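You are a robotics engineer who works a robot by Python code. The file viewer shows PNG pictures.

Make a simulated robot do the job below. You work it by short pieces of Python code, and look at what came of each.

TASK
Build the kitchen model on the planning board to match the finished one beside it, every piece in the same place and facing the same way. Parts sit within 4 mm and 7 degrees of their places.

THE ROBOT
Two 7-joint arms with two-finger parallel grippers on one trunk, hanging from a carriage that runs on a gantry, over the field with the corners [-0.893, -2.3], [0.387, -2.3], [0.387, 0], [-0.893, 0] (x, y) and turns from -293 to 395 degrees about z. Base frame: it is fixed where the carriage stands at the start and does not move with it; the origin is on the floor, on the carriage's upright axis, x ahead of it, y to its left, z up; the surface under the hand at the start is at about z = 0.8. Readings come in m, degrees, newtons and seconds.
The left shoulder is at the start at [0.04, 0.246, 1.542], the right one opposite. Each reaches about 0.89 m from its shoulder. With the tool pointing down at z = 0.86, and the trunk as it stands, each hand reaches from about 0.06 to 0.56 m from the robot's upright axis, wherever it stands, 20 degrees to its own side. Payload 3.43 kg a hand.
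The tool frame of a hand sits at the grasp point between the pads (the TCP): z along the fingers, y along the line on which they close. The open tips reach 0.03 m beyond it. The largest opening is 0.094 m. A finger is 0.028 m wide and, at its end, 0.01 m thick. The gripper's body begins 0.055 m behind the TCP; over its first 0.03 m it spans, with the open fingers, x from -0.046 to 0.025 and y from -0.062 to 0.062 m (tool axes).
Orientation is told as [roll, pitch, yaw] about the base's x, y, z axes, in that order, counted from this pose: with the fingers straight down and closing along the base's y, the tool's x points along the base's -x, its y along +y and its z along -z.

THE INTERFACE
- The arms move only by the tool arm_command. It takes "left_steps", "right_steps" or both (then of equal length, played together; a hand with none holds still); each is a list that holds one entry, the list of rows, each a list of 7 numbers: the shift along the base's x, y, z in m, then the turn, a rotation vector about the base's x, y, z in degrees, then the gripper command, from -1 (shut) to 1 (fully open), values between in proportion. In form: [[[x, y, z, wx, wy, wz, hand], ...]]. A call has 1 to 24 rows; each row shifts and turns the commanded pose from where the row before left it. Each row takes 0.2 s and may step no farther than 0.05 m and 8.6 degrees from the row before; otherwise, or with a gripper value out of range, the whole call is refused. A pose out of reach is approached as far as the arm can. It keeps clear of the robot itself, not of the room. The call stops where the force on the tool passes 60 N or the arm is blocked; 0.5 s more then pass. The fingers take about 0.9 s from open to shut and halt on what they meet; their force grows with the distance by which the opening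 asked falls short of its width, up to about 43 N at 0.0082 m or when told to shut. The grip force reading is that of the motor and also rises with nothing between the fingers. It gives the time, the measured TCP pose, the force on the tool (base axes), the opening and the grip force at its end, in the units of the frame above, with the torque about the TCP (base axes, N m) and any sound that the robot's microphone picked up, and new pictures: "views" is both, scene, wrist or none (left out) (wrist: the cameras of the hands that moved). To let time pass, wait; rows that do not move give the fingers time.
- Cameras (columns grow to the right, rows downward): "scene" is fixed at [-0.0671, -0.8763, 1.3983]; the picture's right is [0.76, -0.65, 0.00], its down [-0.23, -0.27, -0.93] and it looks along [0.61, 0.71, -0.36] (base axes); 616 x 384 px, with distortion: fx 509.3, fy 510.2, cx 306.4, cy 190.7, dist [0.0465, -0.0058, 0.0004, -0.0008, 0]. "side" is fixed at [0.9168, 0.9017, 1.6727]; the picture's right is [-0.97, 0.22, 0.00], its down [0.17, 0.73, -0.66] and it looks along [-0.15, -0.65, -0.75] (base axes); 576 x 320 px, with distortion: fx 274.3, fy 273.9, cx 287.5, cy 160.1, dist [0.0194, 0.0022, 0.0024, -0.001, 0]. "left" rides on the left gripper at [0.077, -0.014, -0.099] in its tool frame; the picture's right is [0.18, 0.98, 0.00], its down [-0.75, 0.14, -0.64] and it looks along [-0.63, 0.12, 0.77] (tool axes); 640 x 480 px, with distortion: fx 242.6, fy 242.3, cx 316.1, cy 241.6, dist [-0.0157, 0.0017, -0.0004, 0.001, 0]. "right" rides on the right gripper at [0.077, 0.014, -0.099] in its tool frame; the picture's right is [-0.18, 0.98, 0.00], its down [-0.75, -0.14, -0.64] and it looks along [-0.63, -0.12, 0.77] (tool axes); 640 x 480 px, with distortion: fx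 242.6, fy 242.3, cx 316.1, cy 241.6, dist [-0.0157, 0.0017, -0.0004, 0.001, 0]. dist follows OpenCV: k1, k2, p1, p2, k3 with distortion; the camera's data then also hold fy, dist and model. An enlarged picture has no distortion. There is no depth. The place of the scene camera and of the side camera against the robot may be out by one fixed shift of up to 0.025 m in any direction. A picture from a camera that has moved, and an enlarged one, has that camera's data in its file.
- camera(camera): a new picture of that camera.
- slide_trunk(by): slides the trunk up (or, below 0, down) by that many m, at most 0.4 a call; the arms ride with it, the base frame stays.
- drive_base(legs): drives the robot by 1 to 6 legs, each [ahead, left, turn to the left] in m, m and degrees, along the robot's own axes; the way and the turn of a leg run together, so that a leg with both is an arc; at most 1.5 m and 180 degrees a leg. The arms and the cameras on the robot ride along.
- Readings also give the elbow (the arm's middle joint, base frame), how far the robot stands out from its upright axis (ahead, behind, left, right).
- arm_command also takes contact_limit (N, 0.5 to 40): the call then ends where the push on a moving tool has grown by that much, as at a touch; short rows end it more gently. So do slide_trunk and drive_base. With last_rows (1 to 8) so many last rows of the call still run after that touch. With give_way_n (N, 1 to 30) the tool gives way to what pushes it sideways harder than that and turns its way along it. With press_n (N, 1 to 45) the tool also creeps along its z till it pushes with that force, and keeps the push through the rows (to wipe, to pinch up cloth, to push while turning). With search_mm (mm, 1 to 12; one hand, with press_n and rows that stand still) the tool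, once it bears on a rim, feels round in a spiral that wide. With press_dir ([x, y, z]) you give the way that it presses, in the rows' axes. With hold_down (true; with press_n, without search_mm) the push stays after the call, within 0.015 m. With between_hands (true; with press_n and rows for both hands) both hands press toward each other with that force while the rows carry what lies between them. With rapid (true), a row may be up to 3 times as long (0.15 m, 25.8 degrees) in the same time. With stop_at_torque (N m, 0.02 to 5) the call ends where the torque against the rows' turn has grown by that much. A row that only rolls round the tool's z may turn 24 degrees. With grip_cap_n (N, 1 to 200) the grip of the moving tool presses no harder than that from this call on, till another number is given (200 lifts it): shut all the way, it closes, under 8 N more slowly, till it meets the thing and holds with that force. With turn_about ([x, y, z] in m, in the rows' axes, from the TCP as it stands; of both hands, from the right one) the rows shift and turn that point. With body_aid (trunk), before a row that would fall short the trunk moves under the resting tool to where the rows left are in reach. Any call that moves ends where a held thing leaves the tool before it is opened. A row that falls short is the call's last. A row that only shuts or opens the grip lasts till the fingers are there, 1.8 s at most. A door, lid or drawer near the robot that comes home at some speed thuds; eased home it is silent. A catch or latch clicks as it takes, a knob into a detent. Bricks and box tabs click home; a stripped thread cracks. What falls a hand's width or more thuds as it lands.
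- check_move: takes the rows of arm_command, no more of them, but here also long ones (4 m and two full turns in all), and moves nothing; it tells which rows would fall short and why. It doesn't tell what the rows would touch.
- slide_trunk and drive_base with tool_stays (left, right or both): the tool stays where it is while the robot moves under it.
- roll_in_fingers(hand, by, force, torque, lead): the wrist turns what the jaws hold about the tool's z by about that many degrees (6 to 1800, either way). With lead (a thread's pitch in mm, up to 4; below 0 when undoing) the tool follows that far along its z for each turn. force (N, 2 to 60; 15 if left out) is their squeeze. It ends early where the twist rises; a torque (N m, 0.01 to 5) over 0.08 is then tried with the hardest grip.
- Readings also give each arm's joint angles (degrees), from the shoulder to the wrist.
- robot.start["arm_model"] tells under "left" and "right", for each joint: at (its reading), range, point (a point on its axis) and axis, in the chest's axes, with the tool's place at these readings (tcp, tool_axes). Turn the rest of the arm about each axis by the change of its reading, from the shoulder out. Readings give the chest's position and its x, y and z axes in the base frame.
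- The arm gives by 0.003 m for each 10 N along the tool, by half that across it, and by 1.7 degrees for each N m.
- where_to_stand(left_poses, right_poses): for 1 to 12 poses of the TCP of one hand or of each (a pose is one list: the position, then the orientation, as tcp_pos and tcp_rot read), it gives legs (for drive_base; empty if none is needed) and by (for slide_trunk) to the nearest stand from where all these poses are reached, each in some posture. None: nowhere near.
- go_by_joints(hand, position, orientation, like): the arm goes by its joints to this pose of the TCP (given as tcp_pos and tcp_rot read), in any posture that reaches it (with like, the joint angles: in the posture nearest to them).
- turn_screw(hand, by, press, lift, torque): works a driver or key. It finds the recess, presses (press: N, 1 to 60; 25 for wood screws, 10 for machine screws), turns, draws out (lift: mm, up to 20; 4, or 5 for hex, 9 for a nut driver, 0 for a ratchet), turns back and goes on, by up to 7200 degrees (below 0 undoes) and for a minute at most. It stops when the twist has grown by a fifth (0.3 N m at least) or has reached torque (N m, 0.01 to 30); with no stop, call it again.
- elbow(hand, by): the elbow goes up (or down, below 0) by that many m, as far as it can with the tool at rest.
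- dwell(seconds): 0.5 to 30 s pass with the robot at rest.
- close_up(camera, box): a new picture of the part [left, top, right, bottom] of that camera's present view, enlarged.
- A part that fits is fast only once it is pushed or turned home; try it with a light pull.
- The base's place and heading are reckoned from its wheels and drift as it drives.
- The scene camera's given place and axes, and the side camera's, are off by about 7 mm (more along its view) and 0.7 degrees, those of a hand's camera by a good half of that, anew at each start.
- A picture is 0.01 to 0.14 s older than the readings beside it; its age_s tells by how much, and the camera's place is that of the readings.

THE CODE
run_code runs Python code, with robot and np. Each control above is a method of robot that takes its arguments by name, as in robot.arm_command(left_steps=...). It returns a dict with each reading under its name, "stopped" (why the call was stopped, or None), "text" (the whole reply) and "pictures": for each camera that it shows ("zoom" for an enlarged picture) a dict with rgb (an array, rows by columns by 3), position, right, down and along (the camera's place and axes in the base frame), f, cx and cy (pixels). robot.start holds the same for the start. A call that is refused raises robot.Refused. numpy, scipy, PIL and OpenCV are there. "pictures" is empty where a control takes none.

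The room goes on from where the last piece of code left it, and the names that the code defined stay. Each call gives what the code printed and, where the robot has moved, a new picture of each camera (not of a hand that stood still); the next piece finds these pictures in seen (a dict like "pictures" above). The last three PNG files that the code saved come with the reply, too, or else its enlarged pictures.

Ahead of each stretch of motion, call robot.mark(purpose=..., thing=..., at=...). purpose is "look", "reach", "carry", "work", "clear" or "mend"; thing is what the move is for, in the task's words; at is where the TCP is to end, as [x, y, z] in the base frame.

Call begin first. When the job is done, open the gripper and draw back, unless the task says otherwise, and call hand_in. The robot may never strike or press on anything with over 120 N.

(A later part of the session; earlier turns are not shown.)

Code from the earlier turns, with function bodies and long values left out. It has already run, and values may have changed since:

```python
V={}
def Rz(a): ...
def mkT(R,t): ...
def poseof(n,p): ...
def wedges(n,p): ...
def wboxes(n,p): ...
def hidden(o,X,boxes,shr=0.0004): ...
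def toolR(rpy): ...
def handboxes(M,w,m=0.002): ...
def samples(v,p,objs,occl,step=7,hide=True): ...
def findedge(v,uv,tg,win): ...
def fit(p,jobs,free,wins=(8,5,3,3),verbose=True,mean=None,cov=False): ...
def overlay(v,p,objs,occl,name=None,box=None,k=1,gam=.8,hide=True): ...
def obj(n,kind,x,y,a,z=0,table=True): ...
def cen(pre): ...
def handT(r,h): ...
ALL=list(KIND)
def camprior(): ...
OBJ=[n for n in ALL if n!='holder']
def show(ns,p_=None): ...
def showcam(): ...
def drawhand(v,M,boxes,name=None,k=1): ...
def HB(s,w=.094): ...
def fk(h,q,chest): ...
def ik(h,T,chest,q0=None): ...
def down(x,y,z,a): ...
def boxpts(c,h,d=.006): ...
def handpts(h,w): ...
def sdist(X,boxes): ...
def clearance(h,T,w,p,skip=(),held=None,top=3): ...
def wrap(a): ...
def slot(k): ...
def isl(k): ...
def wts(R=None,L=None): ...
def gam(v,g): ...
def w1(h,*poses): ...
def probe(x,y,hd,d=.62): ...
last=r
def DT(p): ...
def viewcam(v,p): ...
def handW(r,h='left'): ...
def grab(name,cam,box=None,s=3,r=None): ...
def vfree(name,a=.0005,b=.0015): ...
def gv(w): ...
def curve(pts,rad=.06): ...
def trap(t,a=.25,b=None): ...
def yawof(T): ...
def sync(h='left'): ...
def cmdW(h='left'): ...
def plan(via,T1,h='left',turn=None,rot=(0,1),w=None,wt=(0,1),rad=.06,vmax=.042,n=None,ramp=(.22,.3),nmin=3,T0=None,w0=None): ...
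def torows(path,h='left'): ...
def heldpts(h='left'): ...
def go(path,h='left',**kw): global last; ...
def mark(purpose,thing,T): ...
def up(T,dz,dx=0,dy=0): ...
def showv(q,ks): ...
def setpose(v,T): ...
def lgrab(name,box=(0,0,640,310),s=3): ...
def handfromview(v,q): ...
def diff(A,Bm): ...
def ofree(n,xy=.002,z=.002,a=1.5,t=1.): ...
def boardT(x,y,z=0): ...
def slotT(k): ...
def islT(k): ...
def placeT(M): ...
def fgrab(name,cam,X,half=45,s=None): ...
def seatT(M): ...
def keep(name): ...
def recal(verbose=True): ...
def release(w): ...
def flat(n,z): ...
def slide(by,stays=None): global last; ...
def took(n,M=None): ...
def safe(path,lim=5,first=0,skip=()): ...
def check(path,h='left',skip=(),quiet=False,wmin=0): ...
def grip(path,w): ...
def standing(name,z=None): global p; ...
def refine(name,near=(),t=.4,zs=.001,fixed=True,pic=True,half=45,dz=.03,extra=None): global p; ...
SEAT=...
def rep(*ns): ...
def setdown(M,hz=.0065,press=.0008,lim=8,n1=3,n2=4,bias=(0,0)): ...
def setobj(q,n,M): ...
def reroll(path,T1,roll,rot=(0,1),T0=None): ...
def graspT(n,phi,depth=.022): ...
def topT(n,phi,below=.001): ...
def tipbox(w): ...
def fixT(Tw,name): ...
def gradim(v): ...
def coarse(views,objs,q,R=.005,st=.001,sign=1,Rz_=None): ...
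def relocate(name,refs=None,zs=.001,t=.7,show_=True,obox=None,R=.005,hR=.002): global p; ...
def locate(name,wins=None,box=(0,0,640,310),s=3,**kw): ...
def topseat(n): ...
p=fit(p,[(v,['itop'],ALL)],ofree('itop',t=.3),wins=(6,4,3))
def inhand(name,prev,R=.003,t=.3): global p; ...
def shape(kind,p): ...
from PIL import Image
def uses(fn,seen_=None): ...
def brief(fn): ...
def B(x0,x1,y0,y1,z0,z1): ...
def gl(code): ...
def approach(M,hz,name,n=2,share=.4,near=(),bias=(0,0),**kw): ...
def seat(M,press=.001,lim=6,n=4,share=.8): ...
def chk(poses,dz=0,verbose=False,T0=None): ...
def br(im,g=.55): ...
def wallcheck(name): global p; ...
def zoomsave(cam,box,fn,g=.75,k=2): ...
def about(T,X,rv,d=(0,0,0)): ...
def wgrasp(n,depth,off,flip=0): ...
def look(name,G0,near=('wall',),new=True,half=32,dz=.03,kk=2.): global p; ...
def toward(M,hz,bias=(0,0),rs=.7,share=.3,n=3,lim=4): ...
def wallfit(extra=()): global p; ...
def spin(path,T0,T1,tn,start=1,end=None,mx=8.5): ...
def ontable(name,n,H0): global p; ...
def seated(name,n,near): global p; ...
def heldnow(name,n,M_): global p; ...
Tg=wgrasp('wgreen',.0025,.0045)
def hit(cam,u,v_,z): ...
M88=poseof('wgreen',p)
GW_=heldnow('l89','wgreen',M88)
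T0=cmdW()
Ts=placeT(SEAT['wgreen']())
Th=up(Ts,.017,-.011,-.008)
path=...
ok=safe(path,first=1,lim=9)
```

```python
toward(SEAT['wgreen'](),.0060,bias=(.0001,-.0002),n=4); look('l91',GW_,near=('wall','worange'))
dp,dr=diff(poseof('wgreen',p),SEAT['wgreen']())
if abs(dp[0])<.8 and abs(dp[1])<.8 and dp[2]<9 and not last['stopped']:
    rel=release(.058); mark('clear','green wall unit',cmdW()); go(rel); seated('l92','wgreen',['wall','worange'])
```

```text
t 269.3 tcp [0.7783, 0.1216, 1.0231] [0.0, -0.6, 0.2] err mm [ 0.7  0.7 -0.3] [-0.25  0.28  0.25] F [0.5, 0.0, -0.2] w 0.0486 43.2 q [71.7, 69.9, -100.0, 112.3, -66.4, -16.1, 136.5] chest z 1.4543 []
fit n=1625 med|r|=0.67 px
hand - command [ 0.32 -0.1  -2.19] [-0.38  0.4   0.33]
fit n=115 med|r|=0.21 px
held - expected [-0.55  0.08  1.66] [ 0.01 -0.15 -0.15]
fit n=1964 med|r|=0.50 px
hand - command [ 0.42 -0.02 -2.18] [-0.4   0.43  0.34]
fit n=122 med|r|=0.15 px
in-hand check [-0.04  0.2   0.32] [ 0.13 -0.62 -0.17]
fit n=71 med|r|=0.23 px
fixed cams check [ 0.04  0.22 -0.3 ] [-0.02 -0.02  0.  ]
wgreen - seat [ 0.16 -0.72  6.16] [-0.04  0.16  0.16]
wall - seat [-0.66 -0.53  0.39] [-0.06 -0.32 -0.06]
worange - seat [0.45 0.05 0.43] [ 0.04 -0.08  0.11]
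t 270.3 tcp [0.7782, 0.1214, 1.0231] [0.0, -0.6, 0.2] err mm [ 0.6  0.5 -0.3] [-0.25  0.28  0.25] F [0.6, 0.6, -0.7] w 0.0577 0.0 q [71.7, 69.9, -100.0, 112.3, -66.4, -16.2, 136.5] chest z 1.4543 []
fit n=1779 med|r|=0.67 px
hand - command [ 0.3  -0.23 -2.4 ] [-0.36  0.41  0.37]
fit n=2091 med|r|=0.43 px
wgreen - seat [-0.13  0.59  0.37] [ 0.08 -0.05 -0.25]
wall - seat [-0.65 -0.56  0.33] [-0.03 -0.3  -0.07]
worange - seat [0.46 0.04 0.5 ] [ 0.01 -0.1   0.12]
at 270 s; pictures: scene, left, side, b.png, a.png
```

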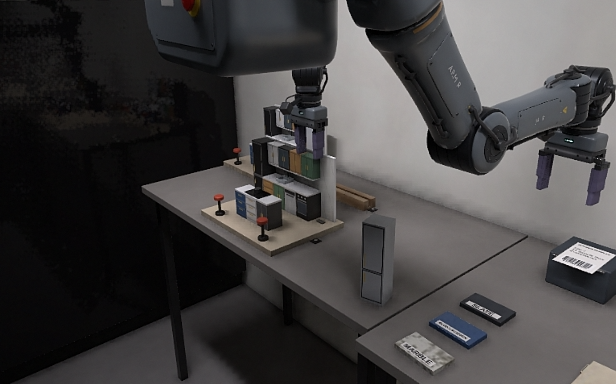

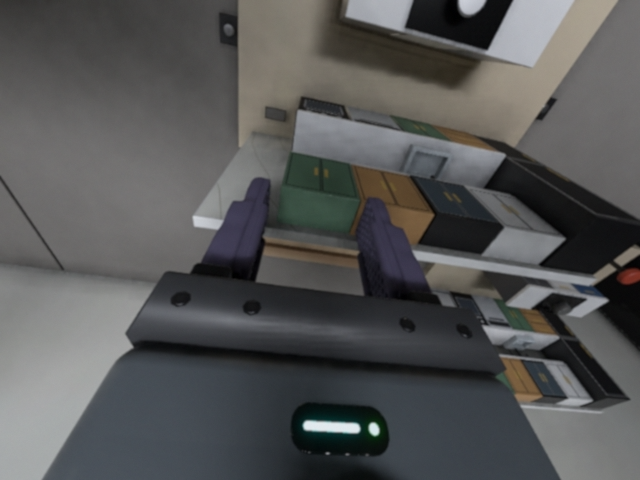

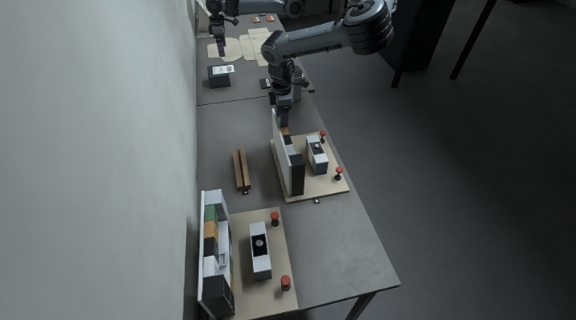

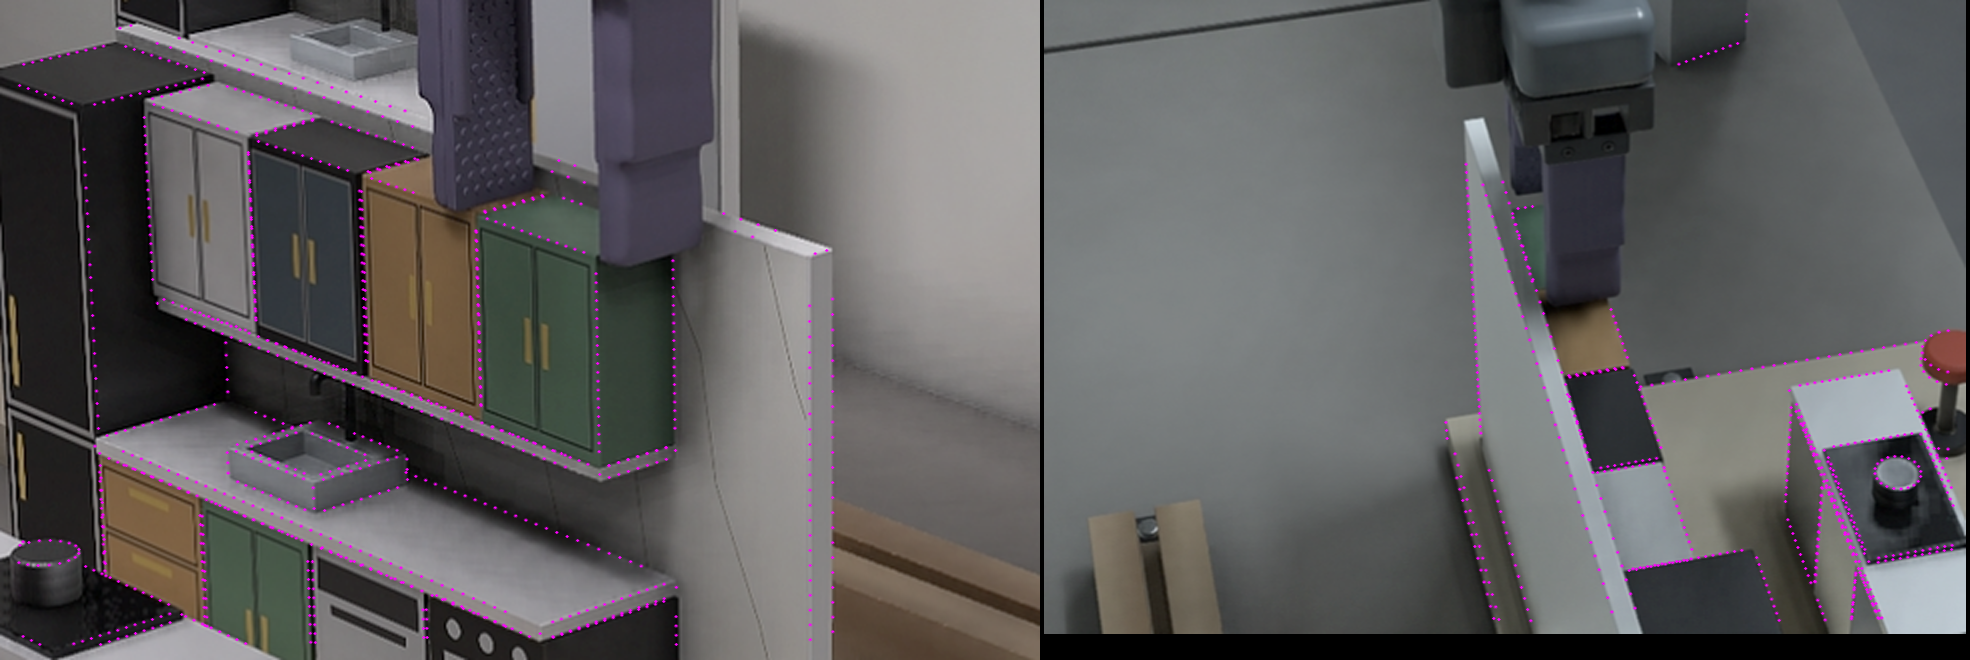

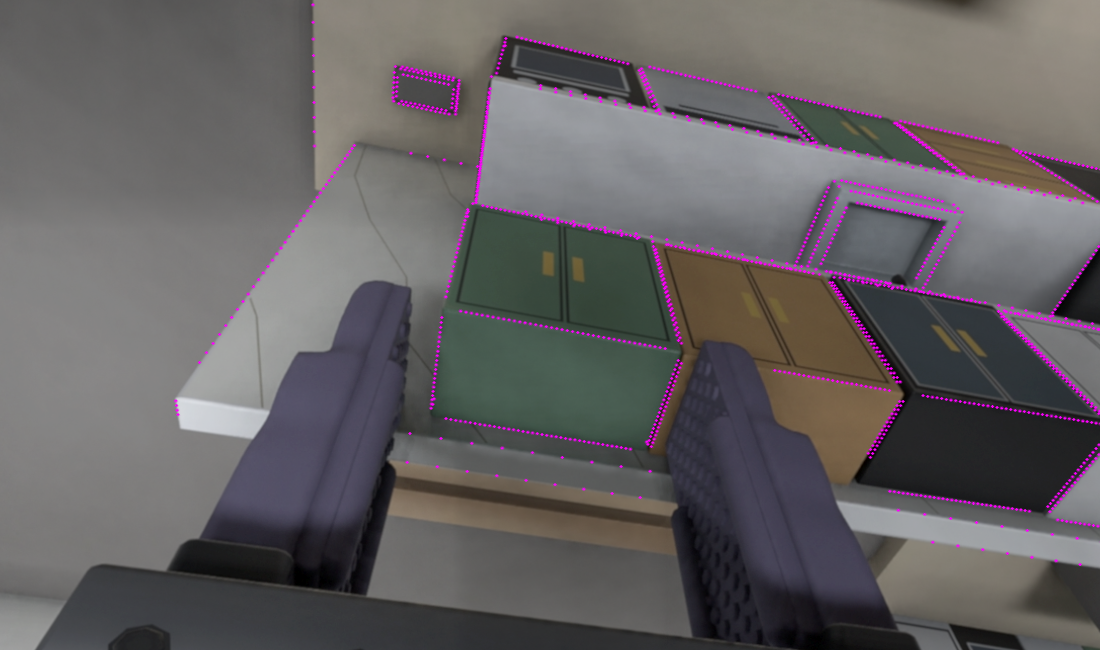

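```python
T0=cmdW(); Tg=wgrasp('fridge',.0185,.021,-180); tn=(p['fridge.a']-180)-yawof(T0); Tq=mkT(T0[:3,:3],Tg[:3,3])
path=spin(plan([[T0[0,3]-.006,T0[1,3]-.004,1.062],[.69,-.08,1.068],[Tg[0,3],Tg[1,3],1.06]],Tq,w=.066,wt=(.25,.6),rad=.05,n=24,ramp=(.18,.3)),T0,Tg,tn,start=1,end=21)
ok=safe(path,first=1,lim=5)
for T_,w in path: print(np.round(T_[:3,3],3),round(yawof(T_),1))
```

```text
24 rows: wall 4; wall 6; wall 17; wall 29; wall 36; wall 40; wall 43; wall 55; wall 70; wall 92; wall 119; fridge 124; fridge 107; fridge 86; fridge 66; fridge 57; fridge 55; fridge 45; fridge 28; fridge 13; fridge 8; fridge 8; fridge 8; fridge 8;
every row is in reach
[0.777 0.122 1.027] -0.3
[0.775 0.12  1.036] -5.4
[0.771 0.113 1.049] -13.9
[0.763 0.096 1.06 ] -22.4
[0.752 0.071 1.063] -30.9
[0.742 0.046 1.064] -39.4
[0.732 0.021 1.065] -47.9
[ 0.721 -0.004  1.066] -56.4
[ 0.711 -0.029  1.066] -64.9
[ 0.701 -0.054  1.067] -73.4
[ 0.69  -0.079  1.067] -81.9
[ 0.679 -0.104  1.067] -90.4
[ 0.669 -0.129  1.066] -98.9
[ 0.658 -0.154  1.065] -107.4
[ 0.647 -0.179  1.064] -115.9
[ 0.636 -0.204  1.063] -124.4
[ 0.625 -0.228  1.061] -132.9
[ 0.617 -0.249  1.051] -141.4
[ 0.612 -0.26   1.034] -149.9
[ 0.61  -0.263  1.018] -158.4
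[ 0.61  -0.263  1.005] -163.5
[ 0.61  -0.263  0.995] -163.5
[ 0.61  -0.263  0.99 ] -163.5
[ 0.61  -0.263  0.988] -163.5
at 270 s; pictures: scene, side
```

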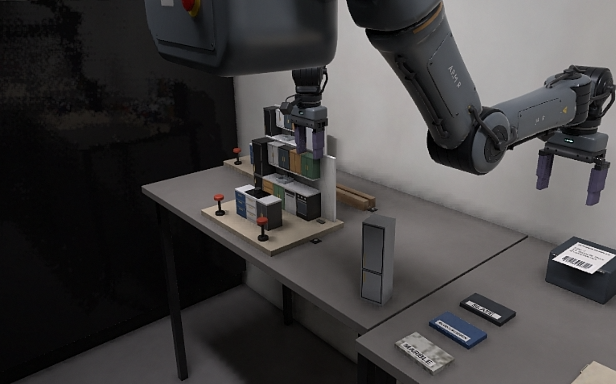

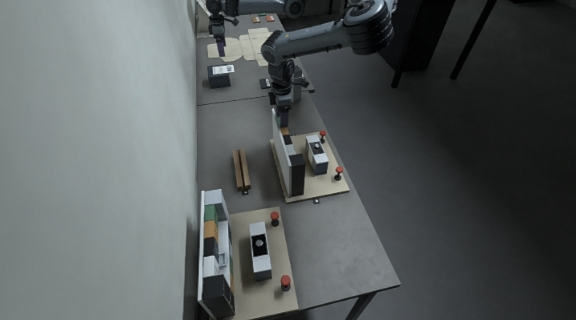

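```python
if ok:
    mark('reach','fridge',Tg); go(path)
    locate('l93'); refine('l93',['fridge'],dz=.12,half=60,extra=ofree('fridge',xy=.002,z=.0001,a=1,t=0))
    print(diff(V['l93']['H'],wgrasp('fridge',.020,.021,-180)))
```

```text
t 275.5 tcp [0.6122, -0.2638, 0.9868] [-0.3, 0.4, -163.1] err mm [ 0.   1.3 -0.4] [ 0.4  -0.3   0.13] F [-0.1, 0.5, -0.9] w 0.0656 0.0 q [80.8, -5.1, -121.7, 107.9, -63.5, -18.0, 45.2] chest z 1.4537 []
fit n=225 med|r|=0.26 px
hand - command [-0.35  2.14 -1.94] [ 0.32 -0.17  0.24]
fit n=454 med|r|=0.20 px
hand - command [-0.3   2.   -1.95] [ 0.34 -0.17  0.31]
(array([-0.35,  2.06, -0.45]), array([ 0.34, -0.17,  0.36]))
at 276 s; pictures: scene, left, side, a.png, b.png
```

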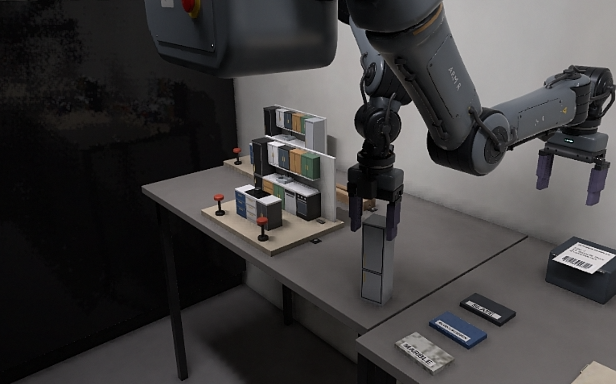

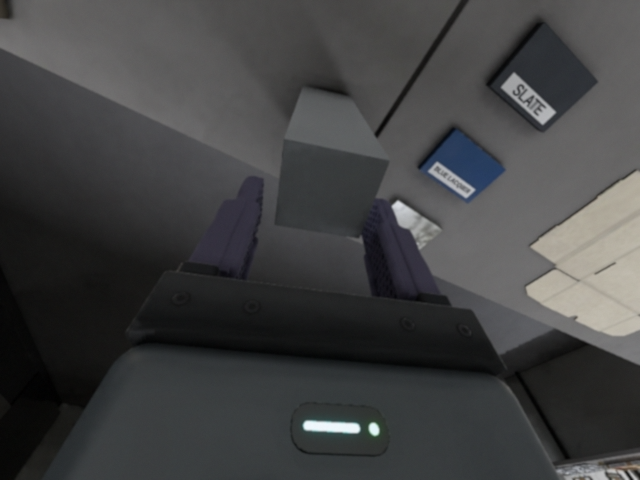

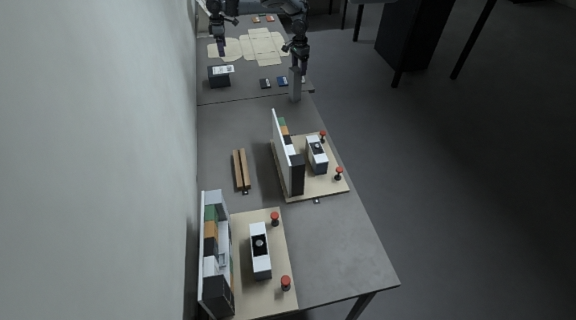

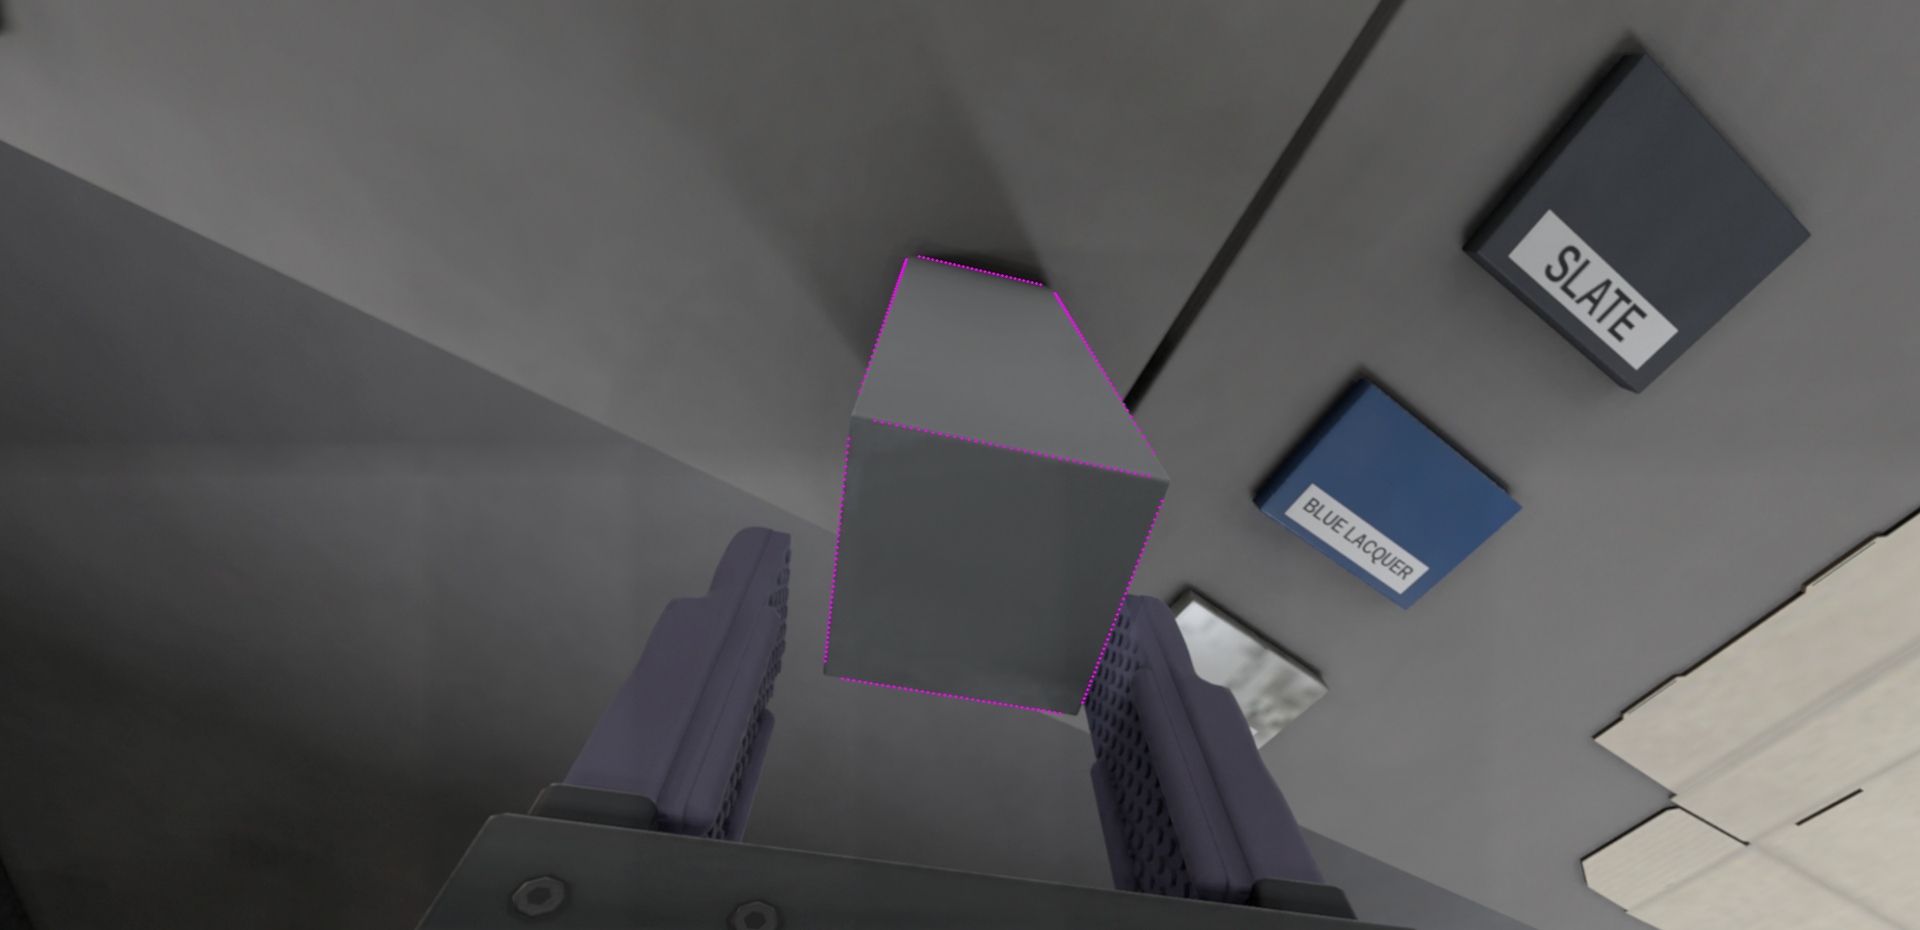

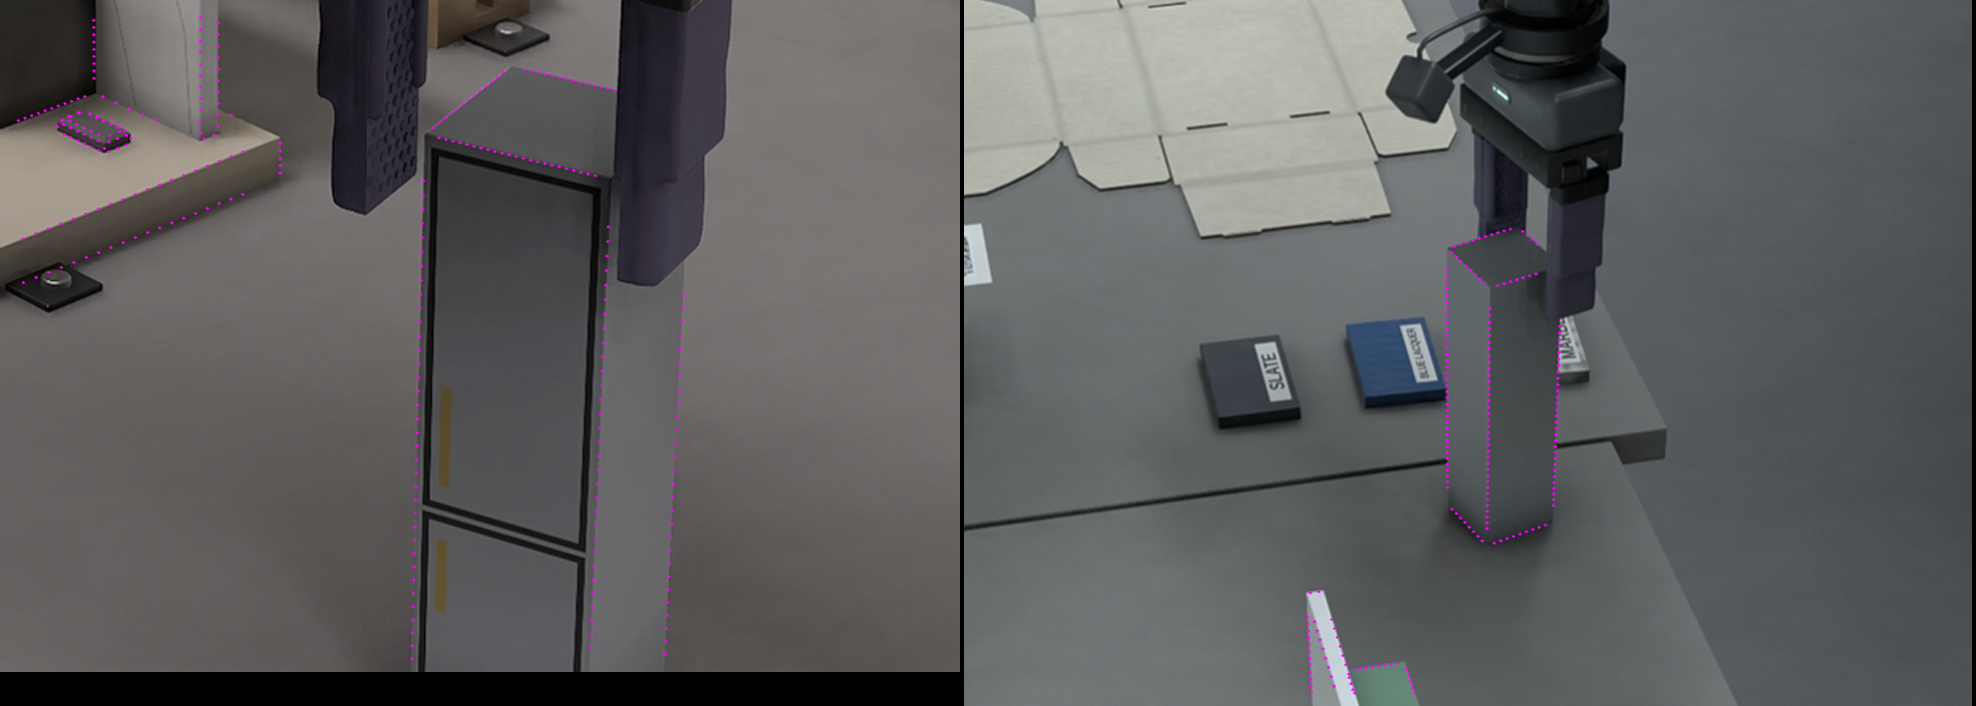

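```python
M93=poseof('fridge',p); go(grip(plan([],up(cmdW(),0,.0003,-.0012),n=2,w=.058),0.))
GB=heldnow('l94','fridge',M93); print('depth',1000*(.03-(GB[2,3]-p['th'])))
Image.fromarray(overlay(V['l94'],p,OBJ,ALL,k=1.)[150:900,500:1400]).save('c.png')
T0=cmdW(); Ts=placeT(SEAT['fridge']()); Th=up(Ts,.015,-.008,-.008); print(Th[:3,3],yawof(Th))
path=plan([[T0[0,3]+.002,T0[1,3]+.004,1.025],[Th[0,3]-.018,Th[1,3]-.03,1.03]],Th,rot=(.1,.6),rad=.04,vmax=.034)
ok=safe(path,first=1,lim=7)
```

```text
t 277.1 tcp [0.6124, -0.2633, 0.9873] [-0.3, 0.4, -163.1] err mm [-0.1  3.   0.1] [ 0.4  -0.3   0.13] F [-0.8, -1.4, 0.7] w 0.0496 43.3 q [80.8, -5.2, -121.6, 107.8, -63.5, -17.8, 45.1] chest z 1.4537 []
fit n=209 med|r|=0.25 px
hand - command [ 0.32  1.81 -1.95] [ 0.43 -0.12  0.14]
fit n=195 med|r|=0.21 px
[[ 1.      0.0052  0.0045  0.0194]
 [ 0.0052 -1.     -0.0078  0.0019]
 [ 0.0045  0.0078 -1.      0.1865]] depth -97.19242889299399
depth 20.45860342813907
[0.743  0.0651 1.0163] -179.9313161112086
16 rows: table 4; table 13; table 27; table 37; table 40; table 41; table 41; table 42; table 42; table 43; board 32; board 27; board 19; wall 14; wall 10; wall 8;
every row is in reach
at 277 s; pictures: scene, left, side, c.png
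```

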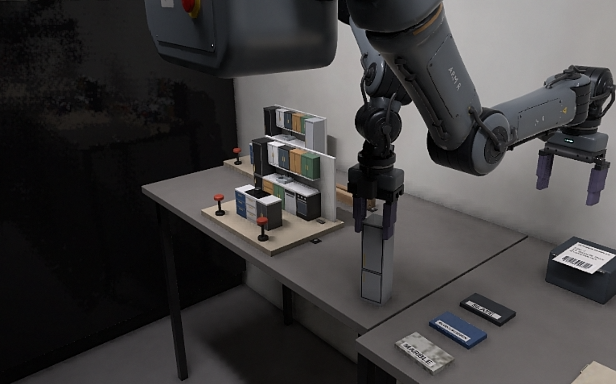

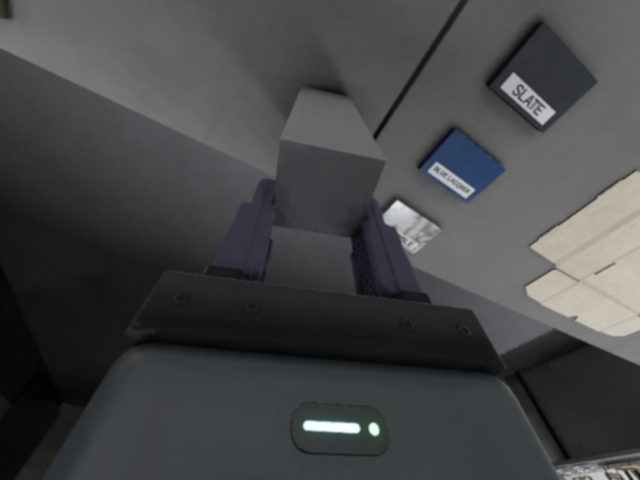

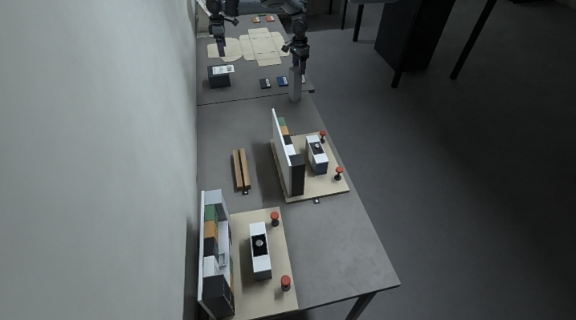

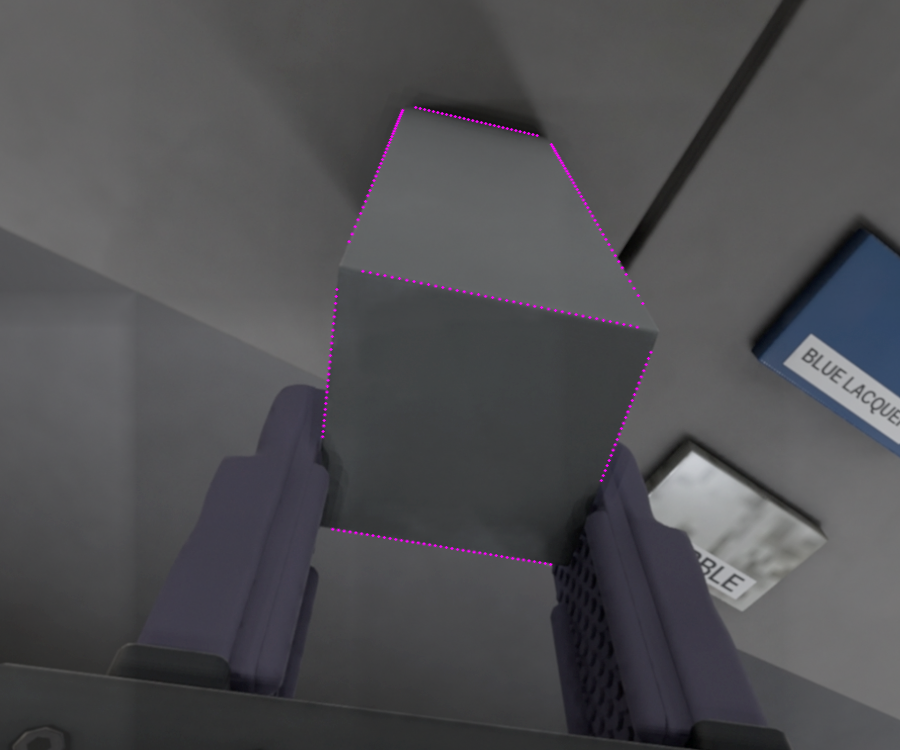

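```python
if ok:
    mark('carry','fridge',Ts); go(path); look('l95',GB,near=('wall','wgreen','oven','ltop'),half=70,dz=.09,kk=1.4)
```

```text
t 280.7 tcp [0.7438, 0.0656, 1.0138] [-0.8, 0.5, -179.5] err mm [ 0.4  1.6 -2. ] [ 0.36 -0.24  0.17] F [0.2, -0.1, -2.3] w 0.0496 42.7 q [86.9, 60.7, -122.4, 119.9, -59.8, -18.9, -27.9] chest z 1.4535 []
fit n=981 med|r|=0.62 px
hand - command [-0.68  1.6  -2.62] [0.32 0.01 0.35]
fit n=131 med|r|=0.22 px
held - expected [-0.14 -0.03 -0.21] [-0.03  0.    0.09]
fit n=1460 med|r|=0.41 px
hand - command [-0.81  1.65 -2.75] [ 0.34 -0.03  0.35]
fit n=121 med|r|=0.21 px
in-hand check [-0.04  0.02 -0.17] [-0.01 -0.02  0.11]
fit n=189 med|r|=0.29 px
fixed cams check [ 0.1  -0.15 -0.35] [ 0.02 -0.01 -0.1 ]
fridge - seat [-8.73 -5.12 12.26] [ 0.34 -0.03  0.35]
wall - seat [-0.69 -0.73  0.37] [ 0.04 -0.25 -0.14]
wgreen - seat [-0.15  0.77  0.25] [ 0.01 -0.1   0.07]
oven - seat [-0.24  1.    0.43] [ 0.    0.   -0.71]
ltop - seat [-1.04  0.46  0.1 ] [ 0.01 -0.2   0.25]
at 281 s; pictures: scene, left, side, b.png, a.png
```

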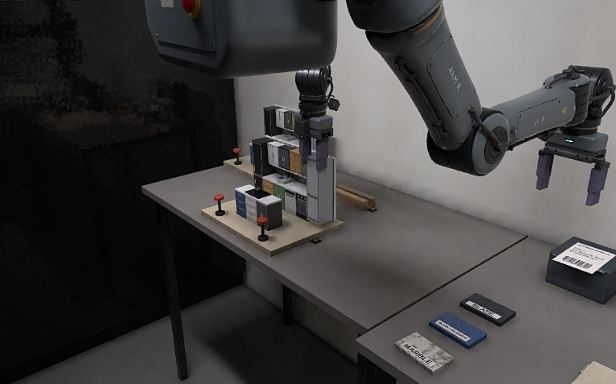

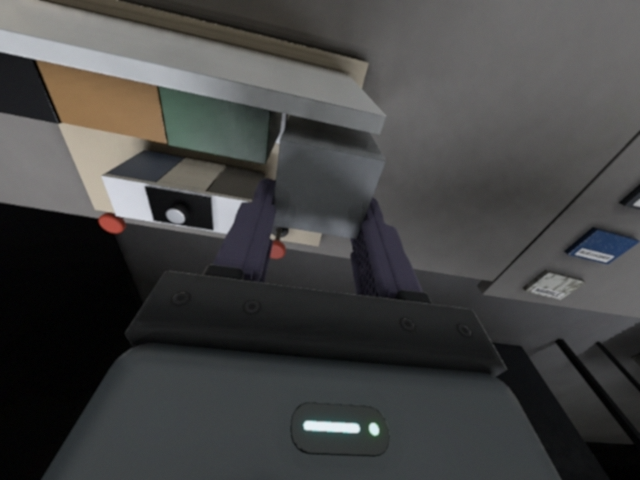

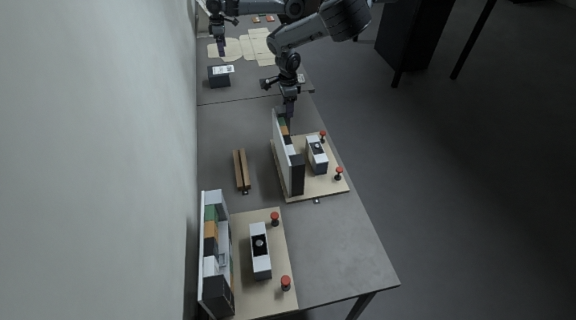

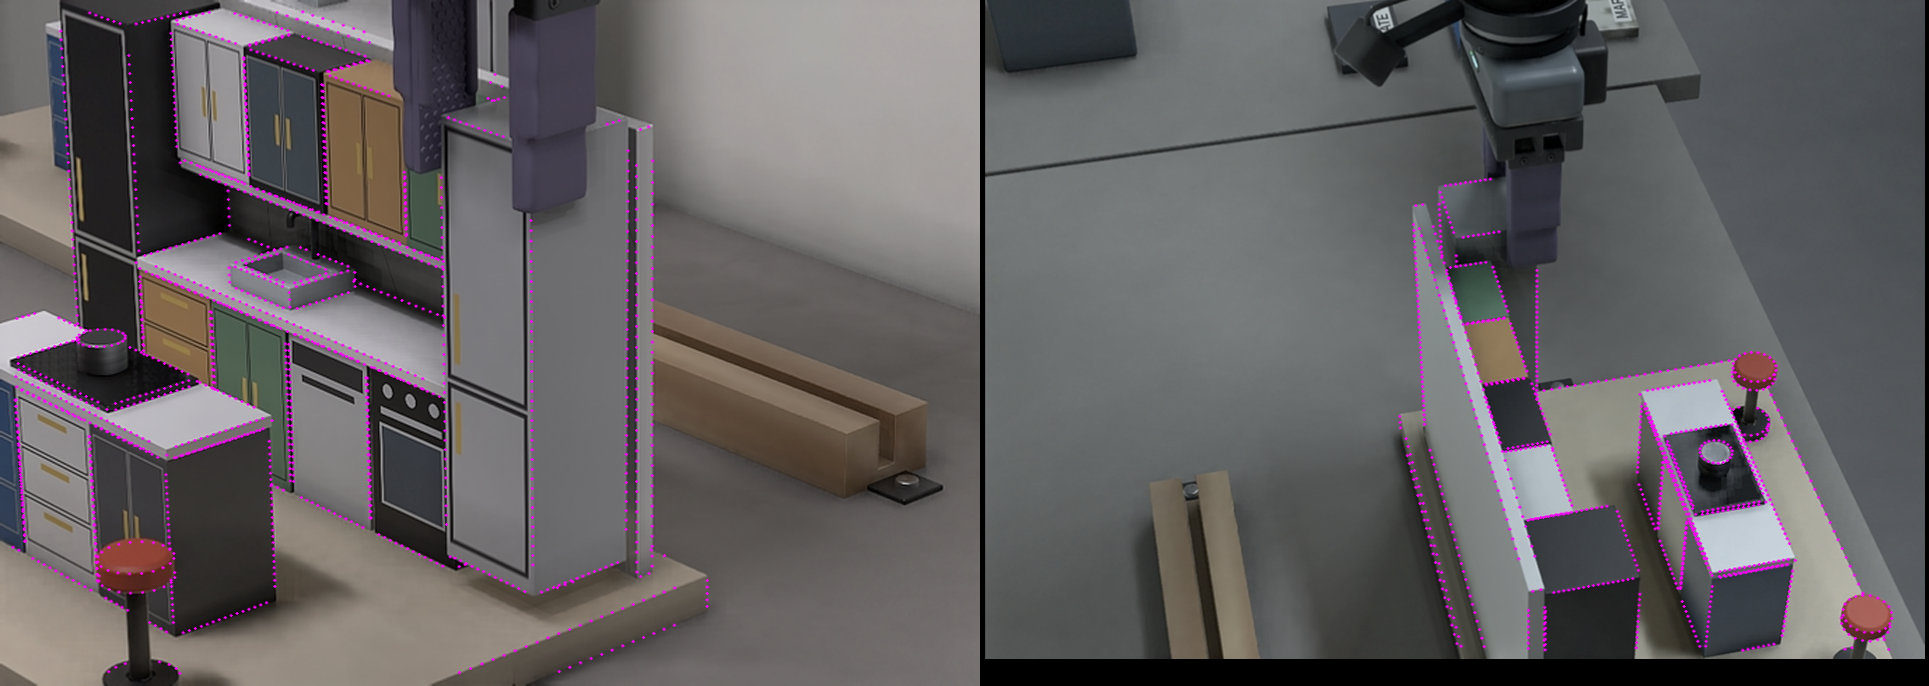

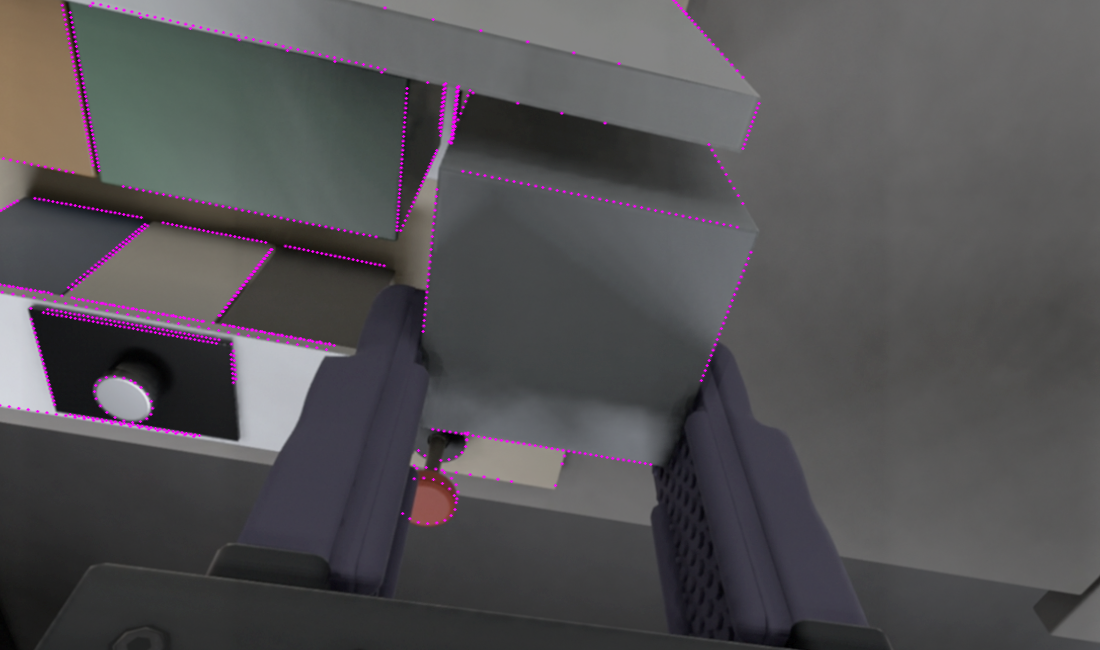

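```python
toward(SEAT['fridge'](),.0075,bias=(-.0008,-.0006),rs=.6); look('l96',GB,near=('wall','wgreen','oven','ltop'),half=70,dz=.09,kk=1.4)
```

```text
t 281.7 tcp [0.7508, 0.0697, 1.0094] [-0.5, 0.9, 180.1] err mm [-0.7 -0.1 -1.6] [ 0.26 -0.66 -0.02] F [-0.5, -0.9, -1.9] w 0.0496 42.6 q [86.5, 61.1, -122.4, 118.2, -58.6, -18.4, -30.5] chest z 1.4535 []
fit n=916 med|r|=0.53 px
hand - command [-1.17  0.82 -2.32] [ 0.21 -0.34  0.08]
fit n=124 med|r|=0.36 px
held - expected [-1.57  0.5   0.83] [ 0.13  0.84 -0.13]
fit n=1378 med|r|=0.35 px
hand - command [-1.15  0.76 -2.39] [ 0.24 -0.36  0.1 ]
fit n=110 med|r|=0.24 px
in-hand check [ 0.21 -0.01 -0.2 ] [-0.03 -0.13  0.1 ]
fit n=172 med|r|=0.49 px
fixed cams check [ 0.14 -0.35 -0.31] [ 0.03 -0.02 -0.07]
fridge - seat [ 0.06 -1.41  7.98] [ 0.04 -0.34 -0.11]
wall - seat [-0.71 -0.74  0.39] [ 0.05 -0.27 -0.12]
wgreen - seat [0.02 0.74 0.21] [-0.   -0.07 -0.22]
oven - seat [-0.29  1.15  0.44] [ 0.    0.   -0.96]
ltop - seat [-1.03  0.44  0.09] [ 0.01 -0.2   0.28]
at 282 s; pictures: scene, left, side, b.png, a.png
```

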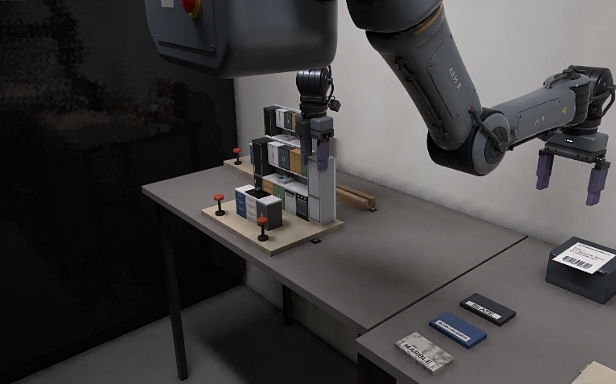

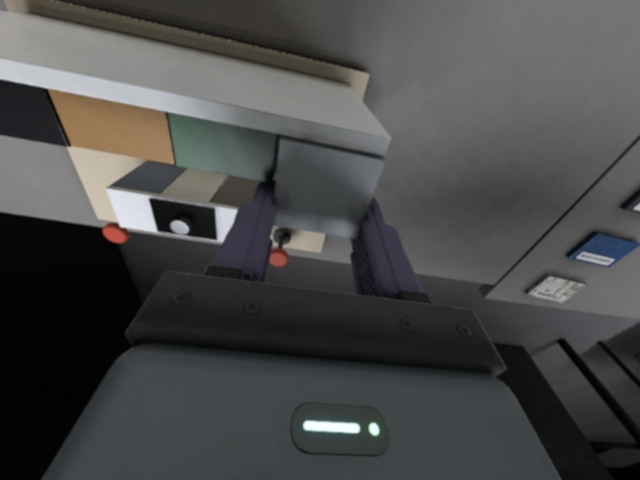

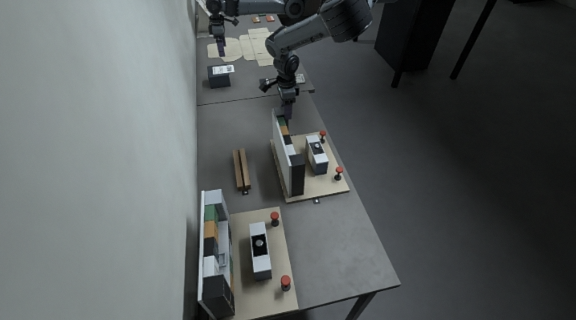

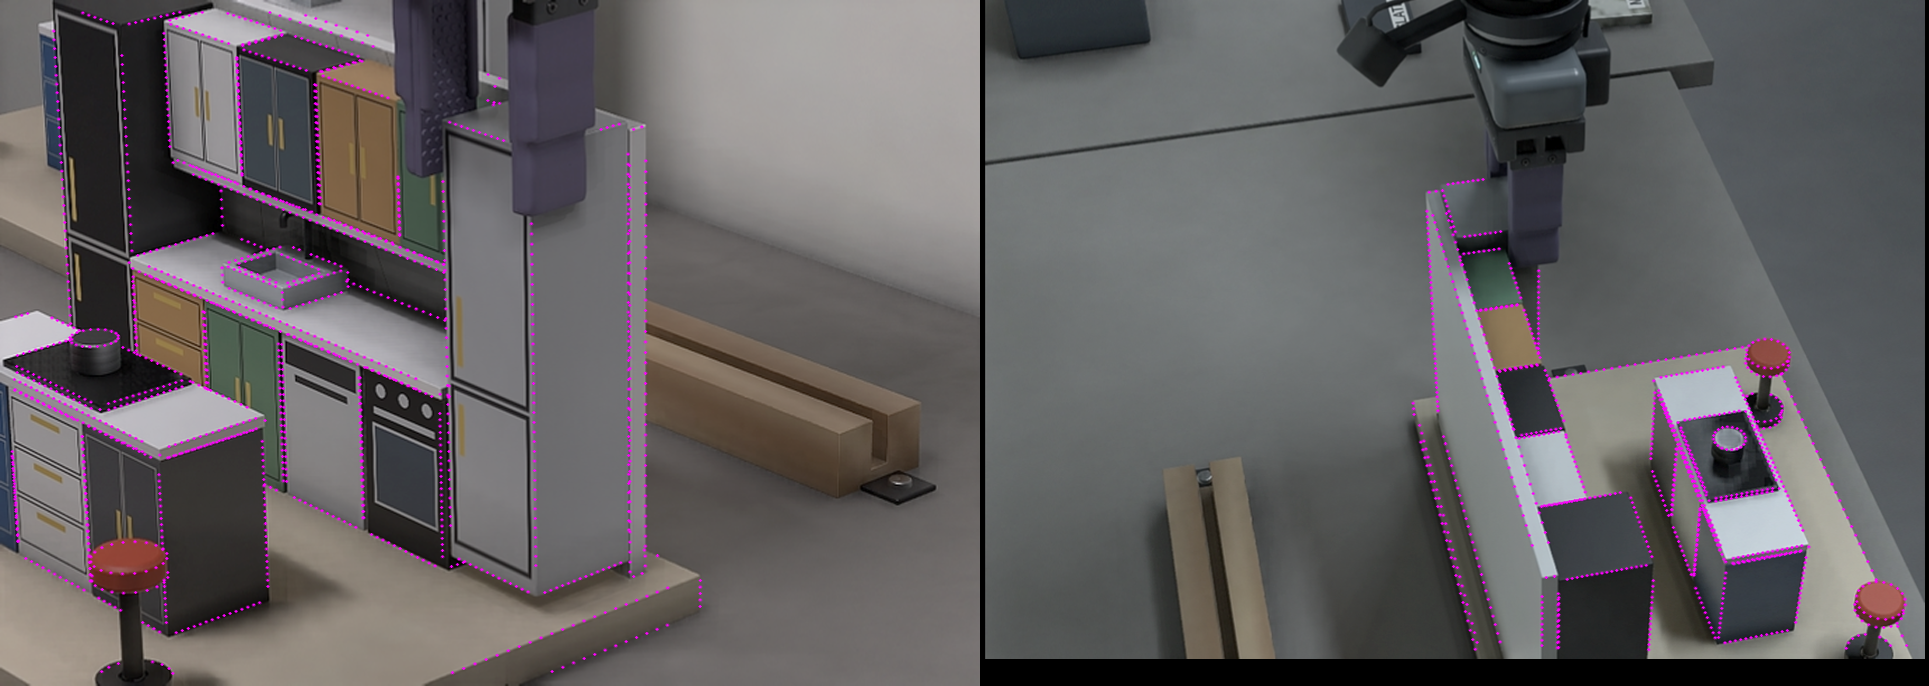

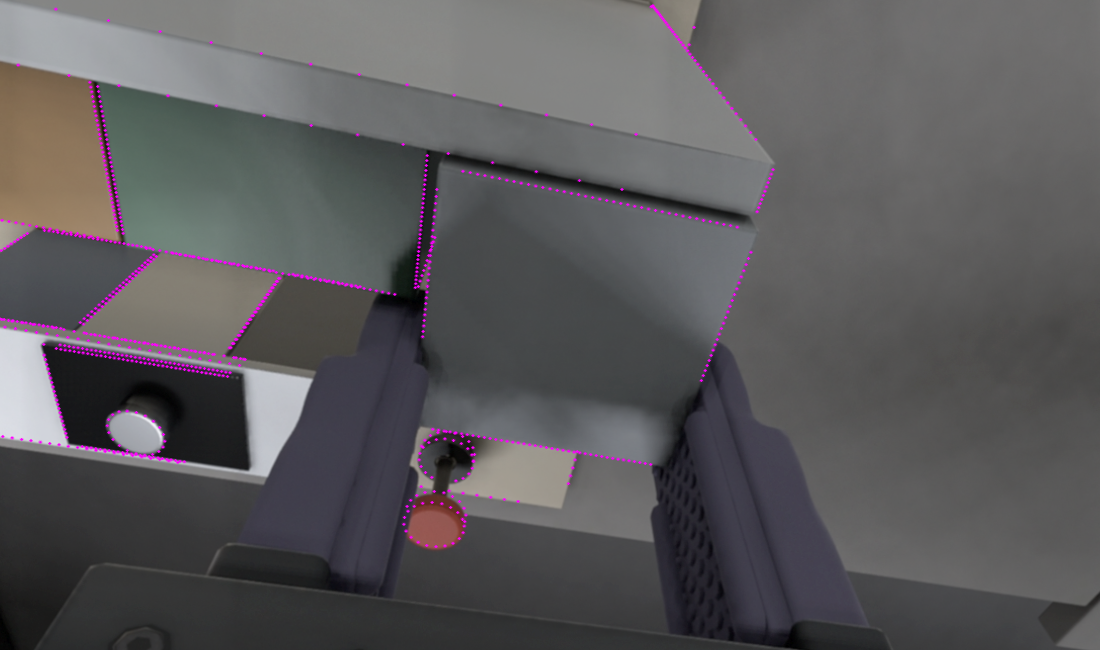

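```python
T0=cmdW(); T1=up(T0,-.0015,0,.0015); T2=up(T1,-.0082)
go(plan([],T1,n=2,ramp=(.1,.1))+plan([],T2,n=4,T0=T1,ramp=(.01,.5)),contact_limit=7); look('l97',GB,near=('wall','wgreen','oven','ltop'),half=70,dz=.09,kk=1.4)
```

```text
t: 283.5
left_tcp_pos: [0.7512, 0.0722, 1.002]
left_tcp_rot: [-0.4, 0.7, -180.0]
left_ft_force: [0.0, -0.1, -2.7]
left_ft_torque: [-0.04, 0.06, 0.02]
left_grip_width: 0.0496
left_grip_force: 42.7
left_joint angles: [85.5, 61.0, -122.5, 117.2, -57.6, -18.5, -31.5]
left_elbow: [0.6592, 0.2986, 1.4207]
right_tcp_pos: [0.9594, -0.4666, 1.0317]
right_tcp_rot: [0.1, 0.0, -6.8]
right_ft_force: [0.8, -0.2, 0.4]
right_ft_torque: [0.01, 0.05, -0.02]
right_grip_width: 0.0942
right_grip_force: 0.0
right_joint angles: [33.9, -3.1, -4.3, 66.0, -1.1, -100.1, 6.3]
right_elbow: [0.5986, -0.4572, 1.1873]
left joints allow a turn about the tool's z of: [140.0, -200.0]
trunk travel left (down, up): [-0.606, 0.175]
robot x, y, heading: [0.3747, -0.2034, -6.8]
stands out: [0.66, 0.094, 0.61, 0.307]
chest position: [0.372, -0.2041, 1.4535]
chest axes: [[0.9929, -0.1187, -0.0001], [0.1187, 0.9929, -0.0001], [0.0001, 0.0001, 1.0]]
stops so far: 1
stopped in row 6 (left hand): the force on the tool changed by as much as was asked; the commanded pose now lies on the row's line, as far along as the tool got
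t 283.5 tcp [0.7512, 0.0722, 1.002] [-0.4, 0.7, -180.0] err mm [0. 0. 0.] [0. 0. 0.] F [0.0, -0.1, -2.7] w 0.0496 42.7 q [85.5, 61.0, -122.5, 117.2, -57.6, -18.5, -31.5] chest z 1.4535 []
fit n=870 med|r|=0.59 px
hand - command [-0.63  0.8  -0.43] [-0.    0.24  0.25]
fit n=119 med|r|=0.16 px
held - expected [ 0.67 -0.15 -0.46] [-0.08 -0.36  0.07]
fit n=1318 med|r|=0.39 px
hand - command [-0.63  0.94 -0.56] [-0.01  0.23  0.28]
fit n=119 med|r|=0.21 px
in-hand check [ 0.41 -0.05 -0.47] [-0.05 -0.28  0.05]
fit n=166 med|r|=0.21 px
fixed cams check [-0.02 -0.3  -0.32] [0.02 0.02 0.  ]
fridge - seat [-0.07  0.88  0.75] [-0.05 -0.21 -0.06]
wall - seat [-0.71 -0.54  0.38] [ 0.08 -0.36 -0.13]
wgreen - seat [-0.18  0.51  0.51] [-0.03  0.01  0.11]
oven - seat [-0.08  0.89  0.43] [0.   0.   0.18]
ltop - seat [-1.06  0.43  0.09] [ 0.01 -0.2   0.26]
at 283 s; pictures: scene, left, side, b.png, a.png
```

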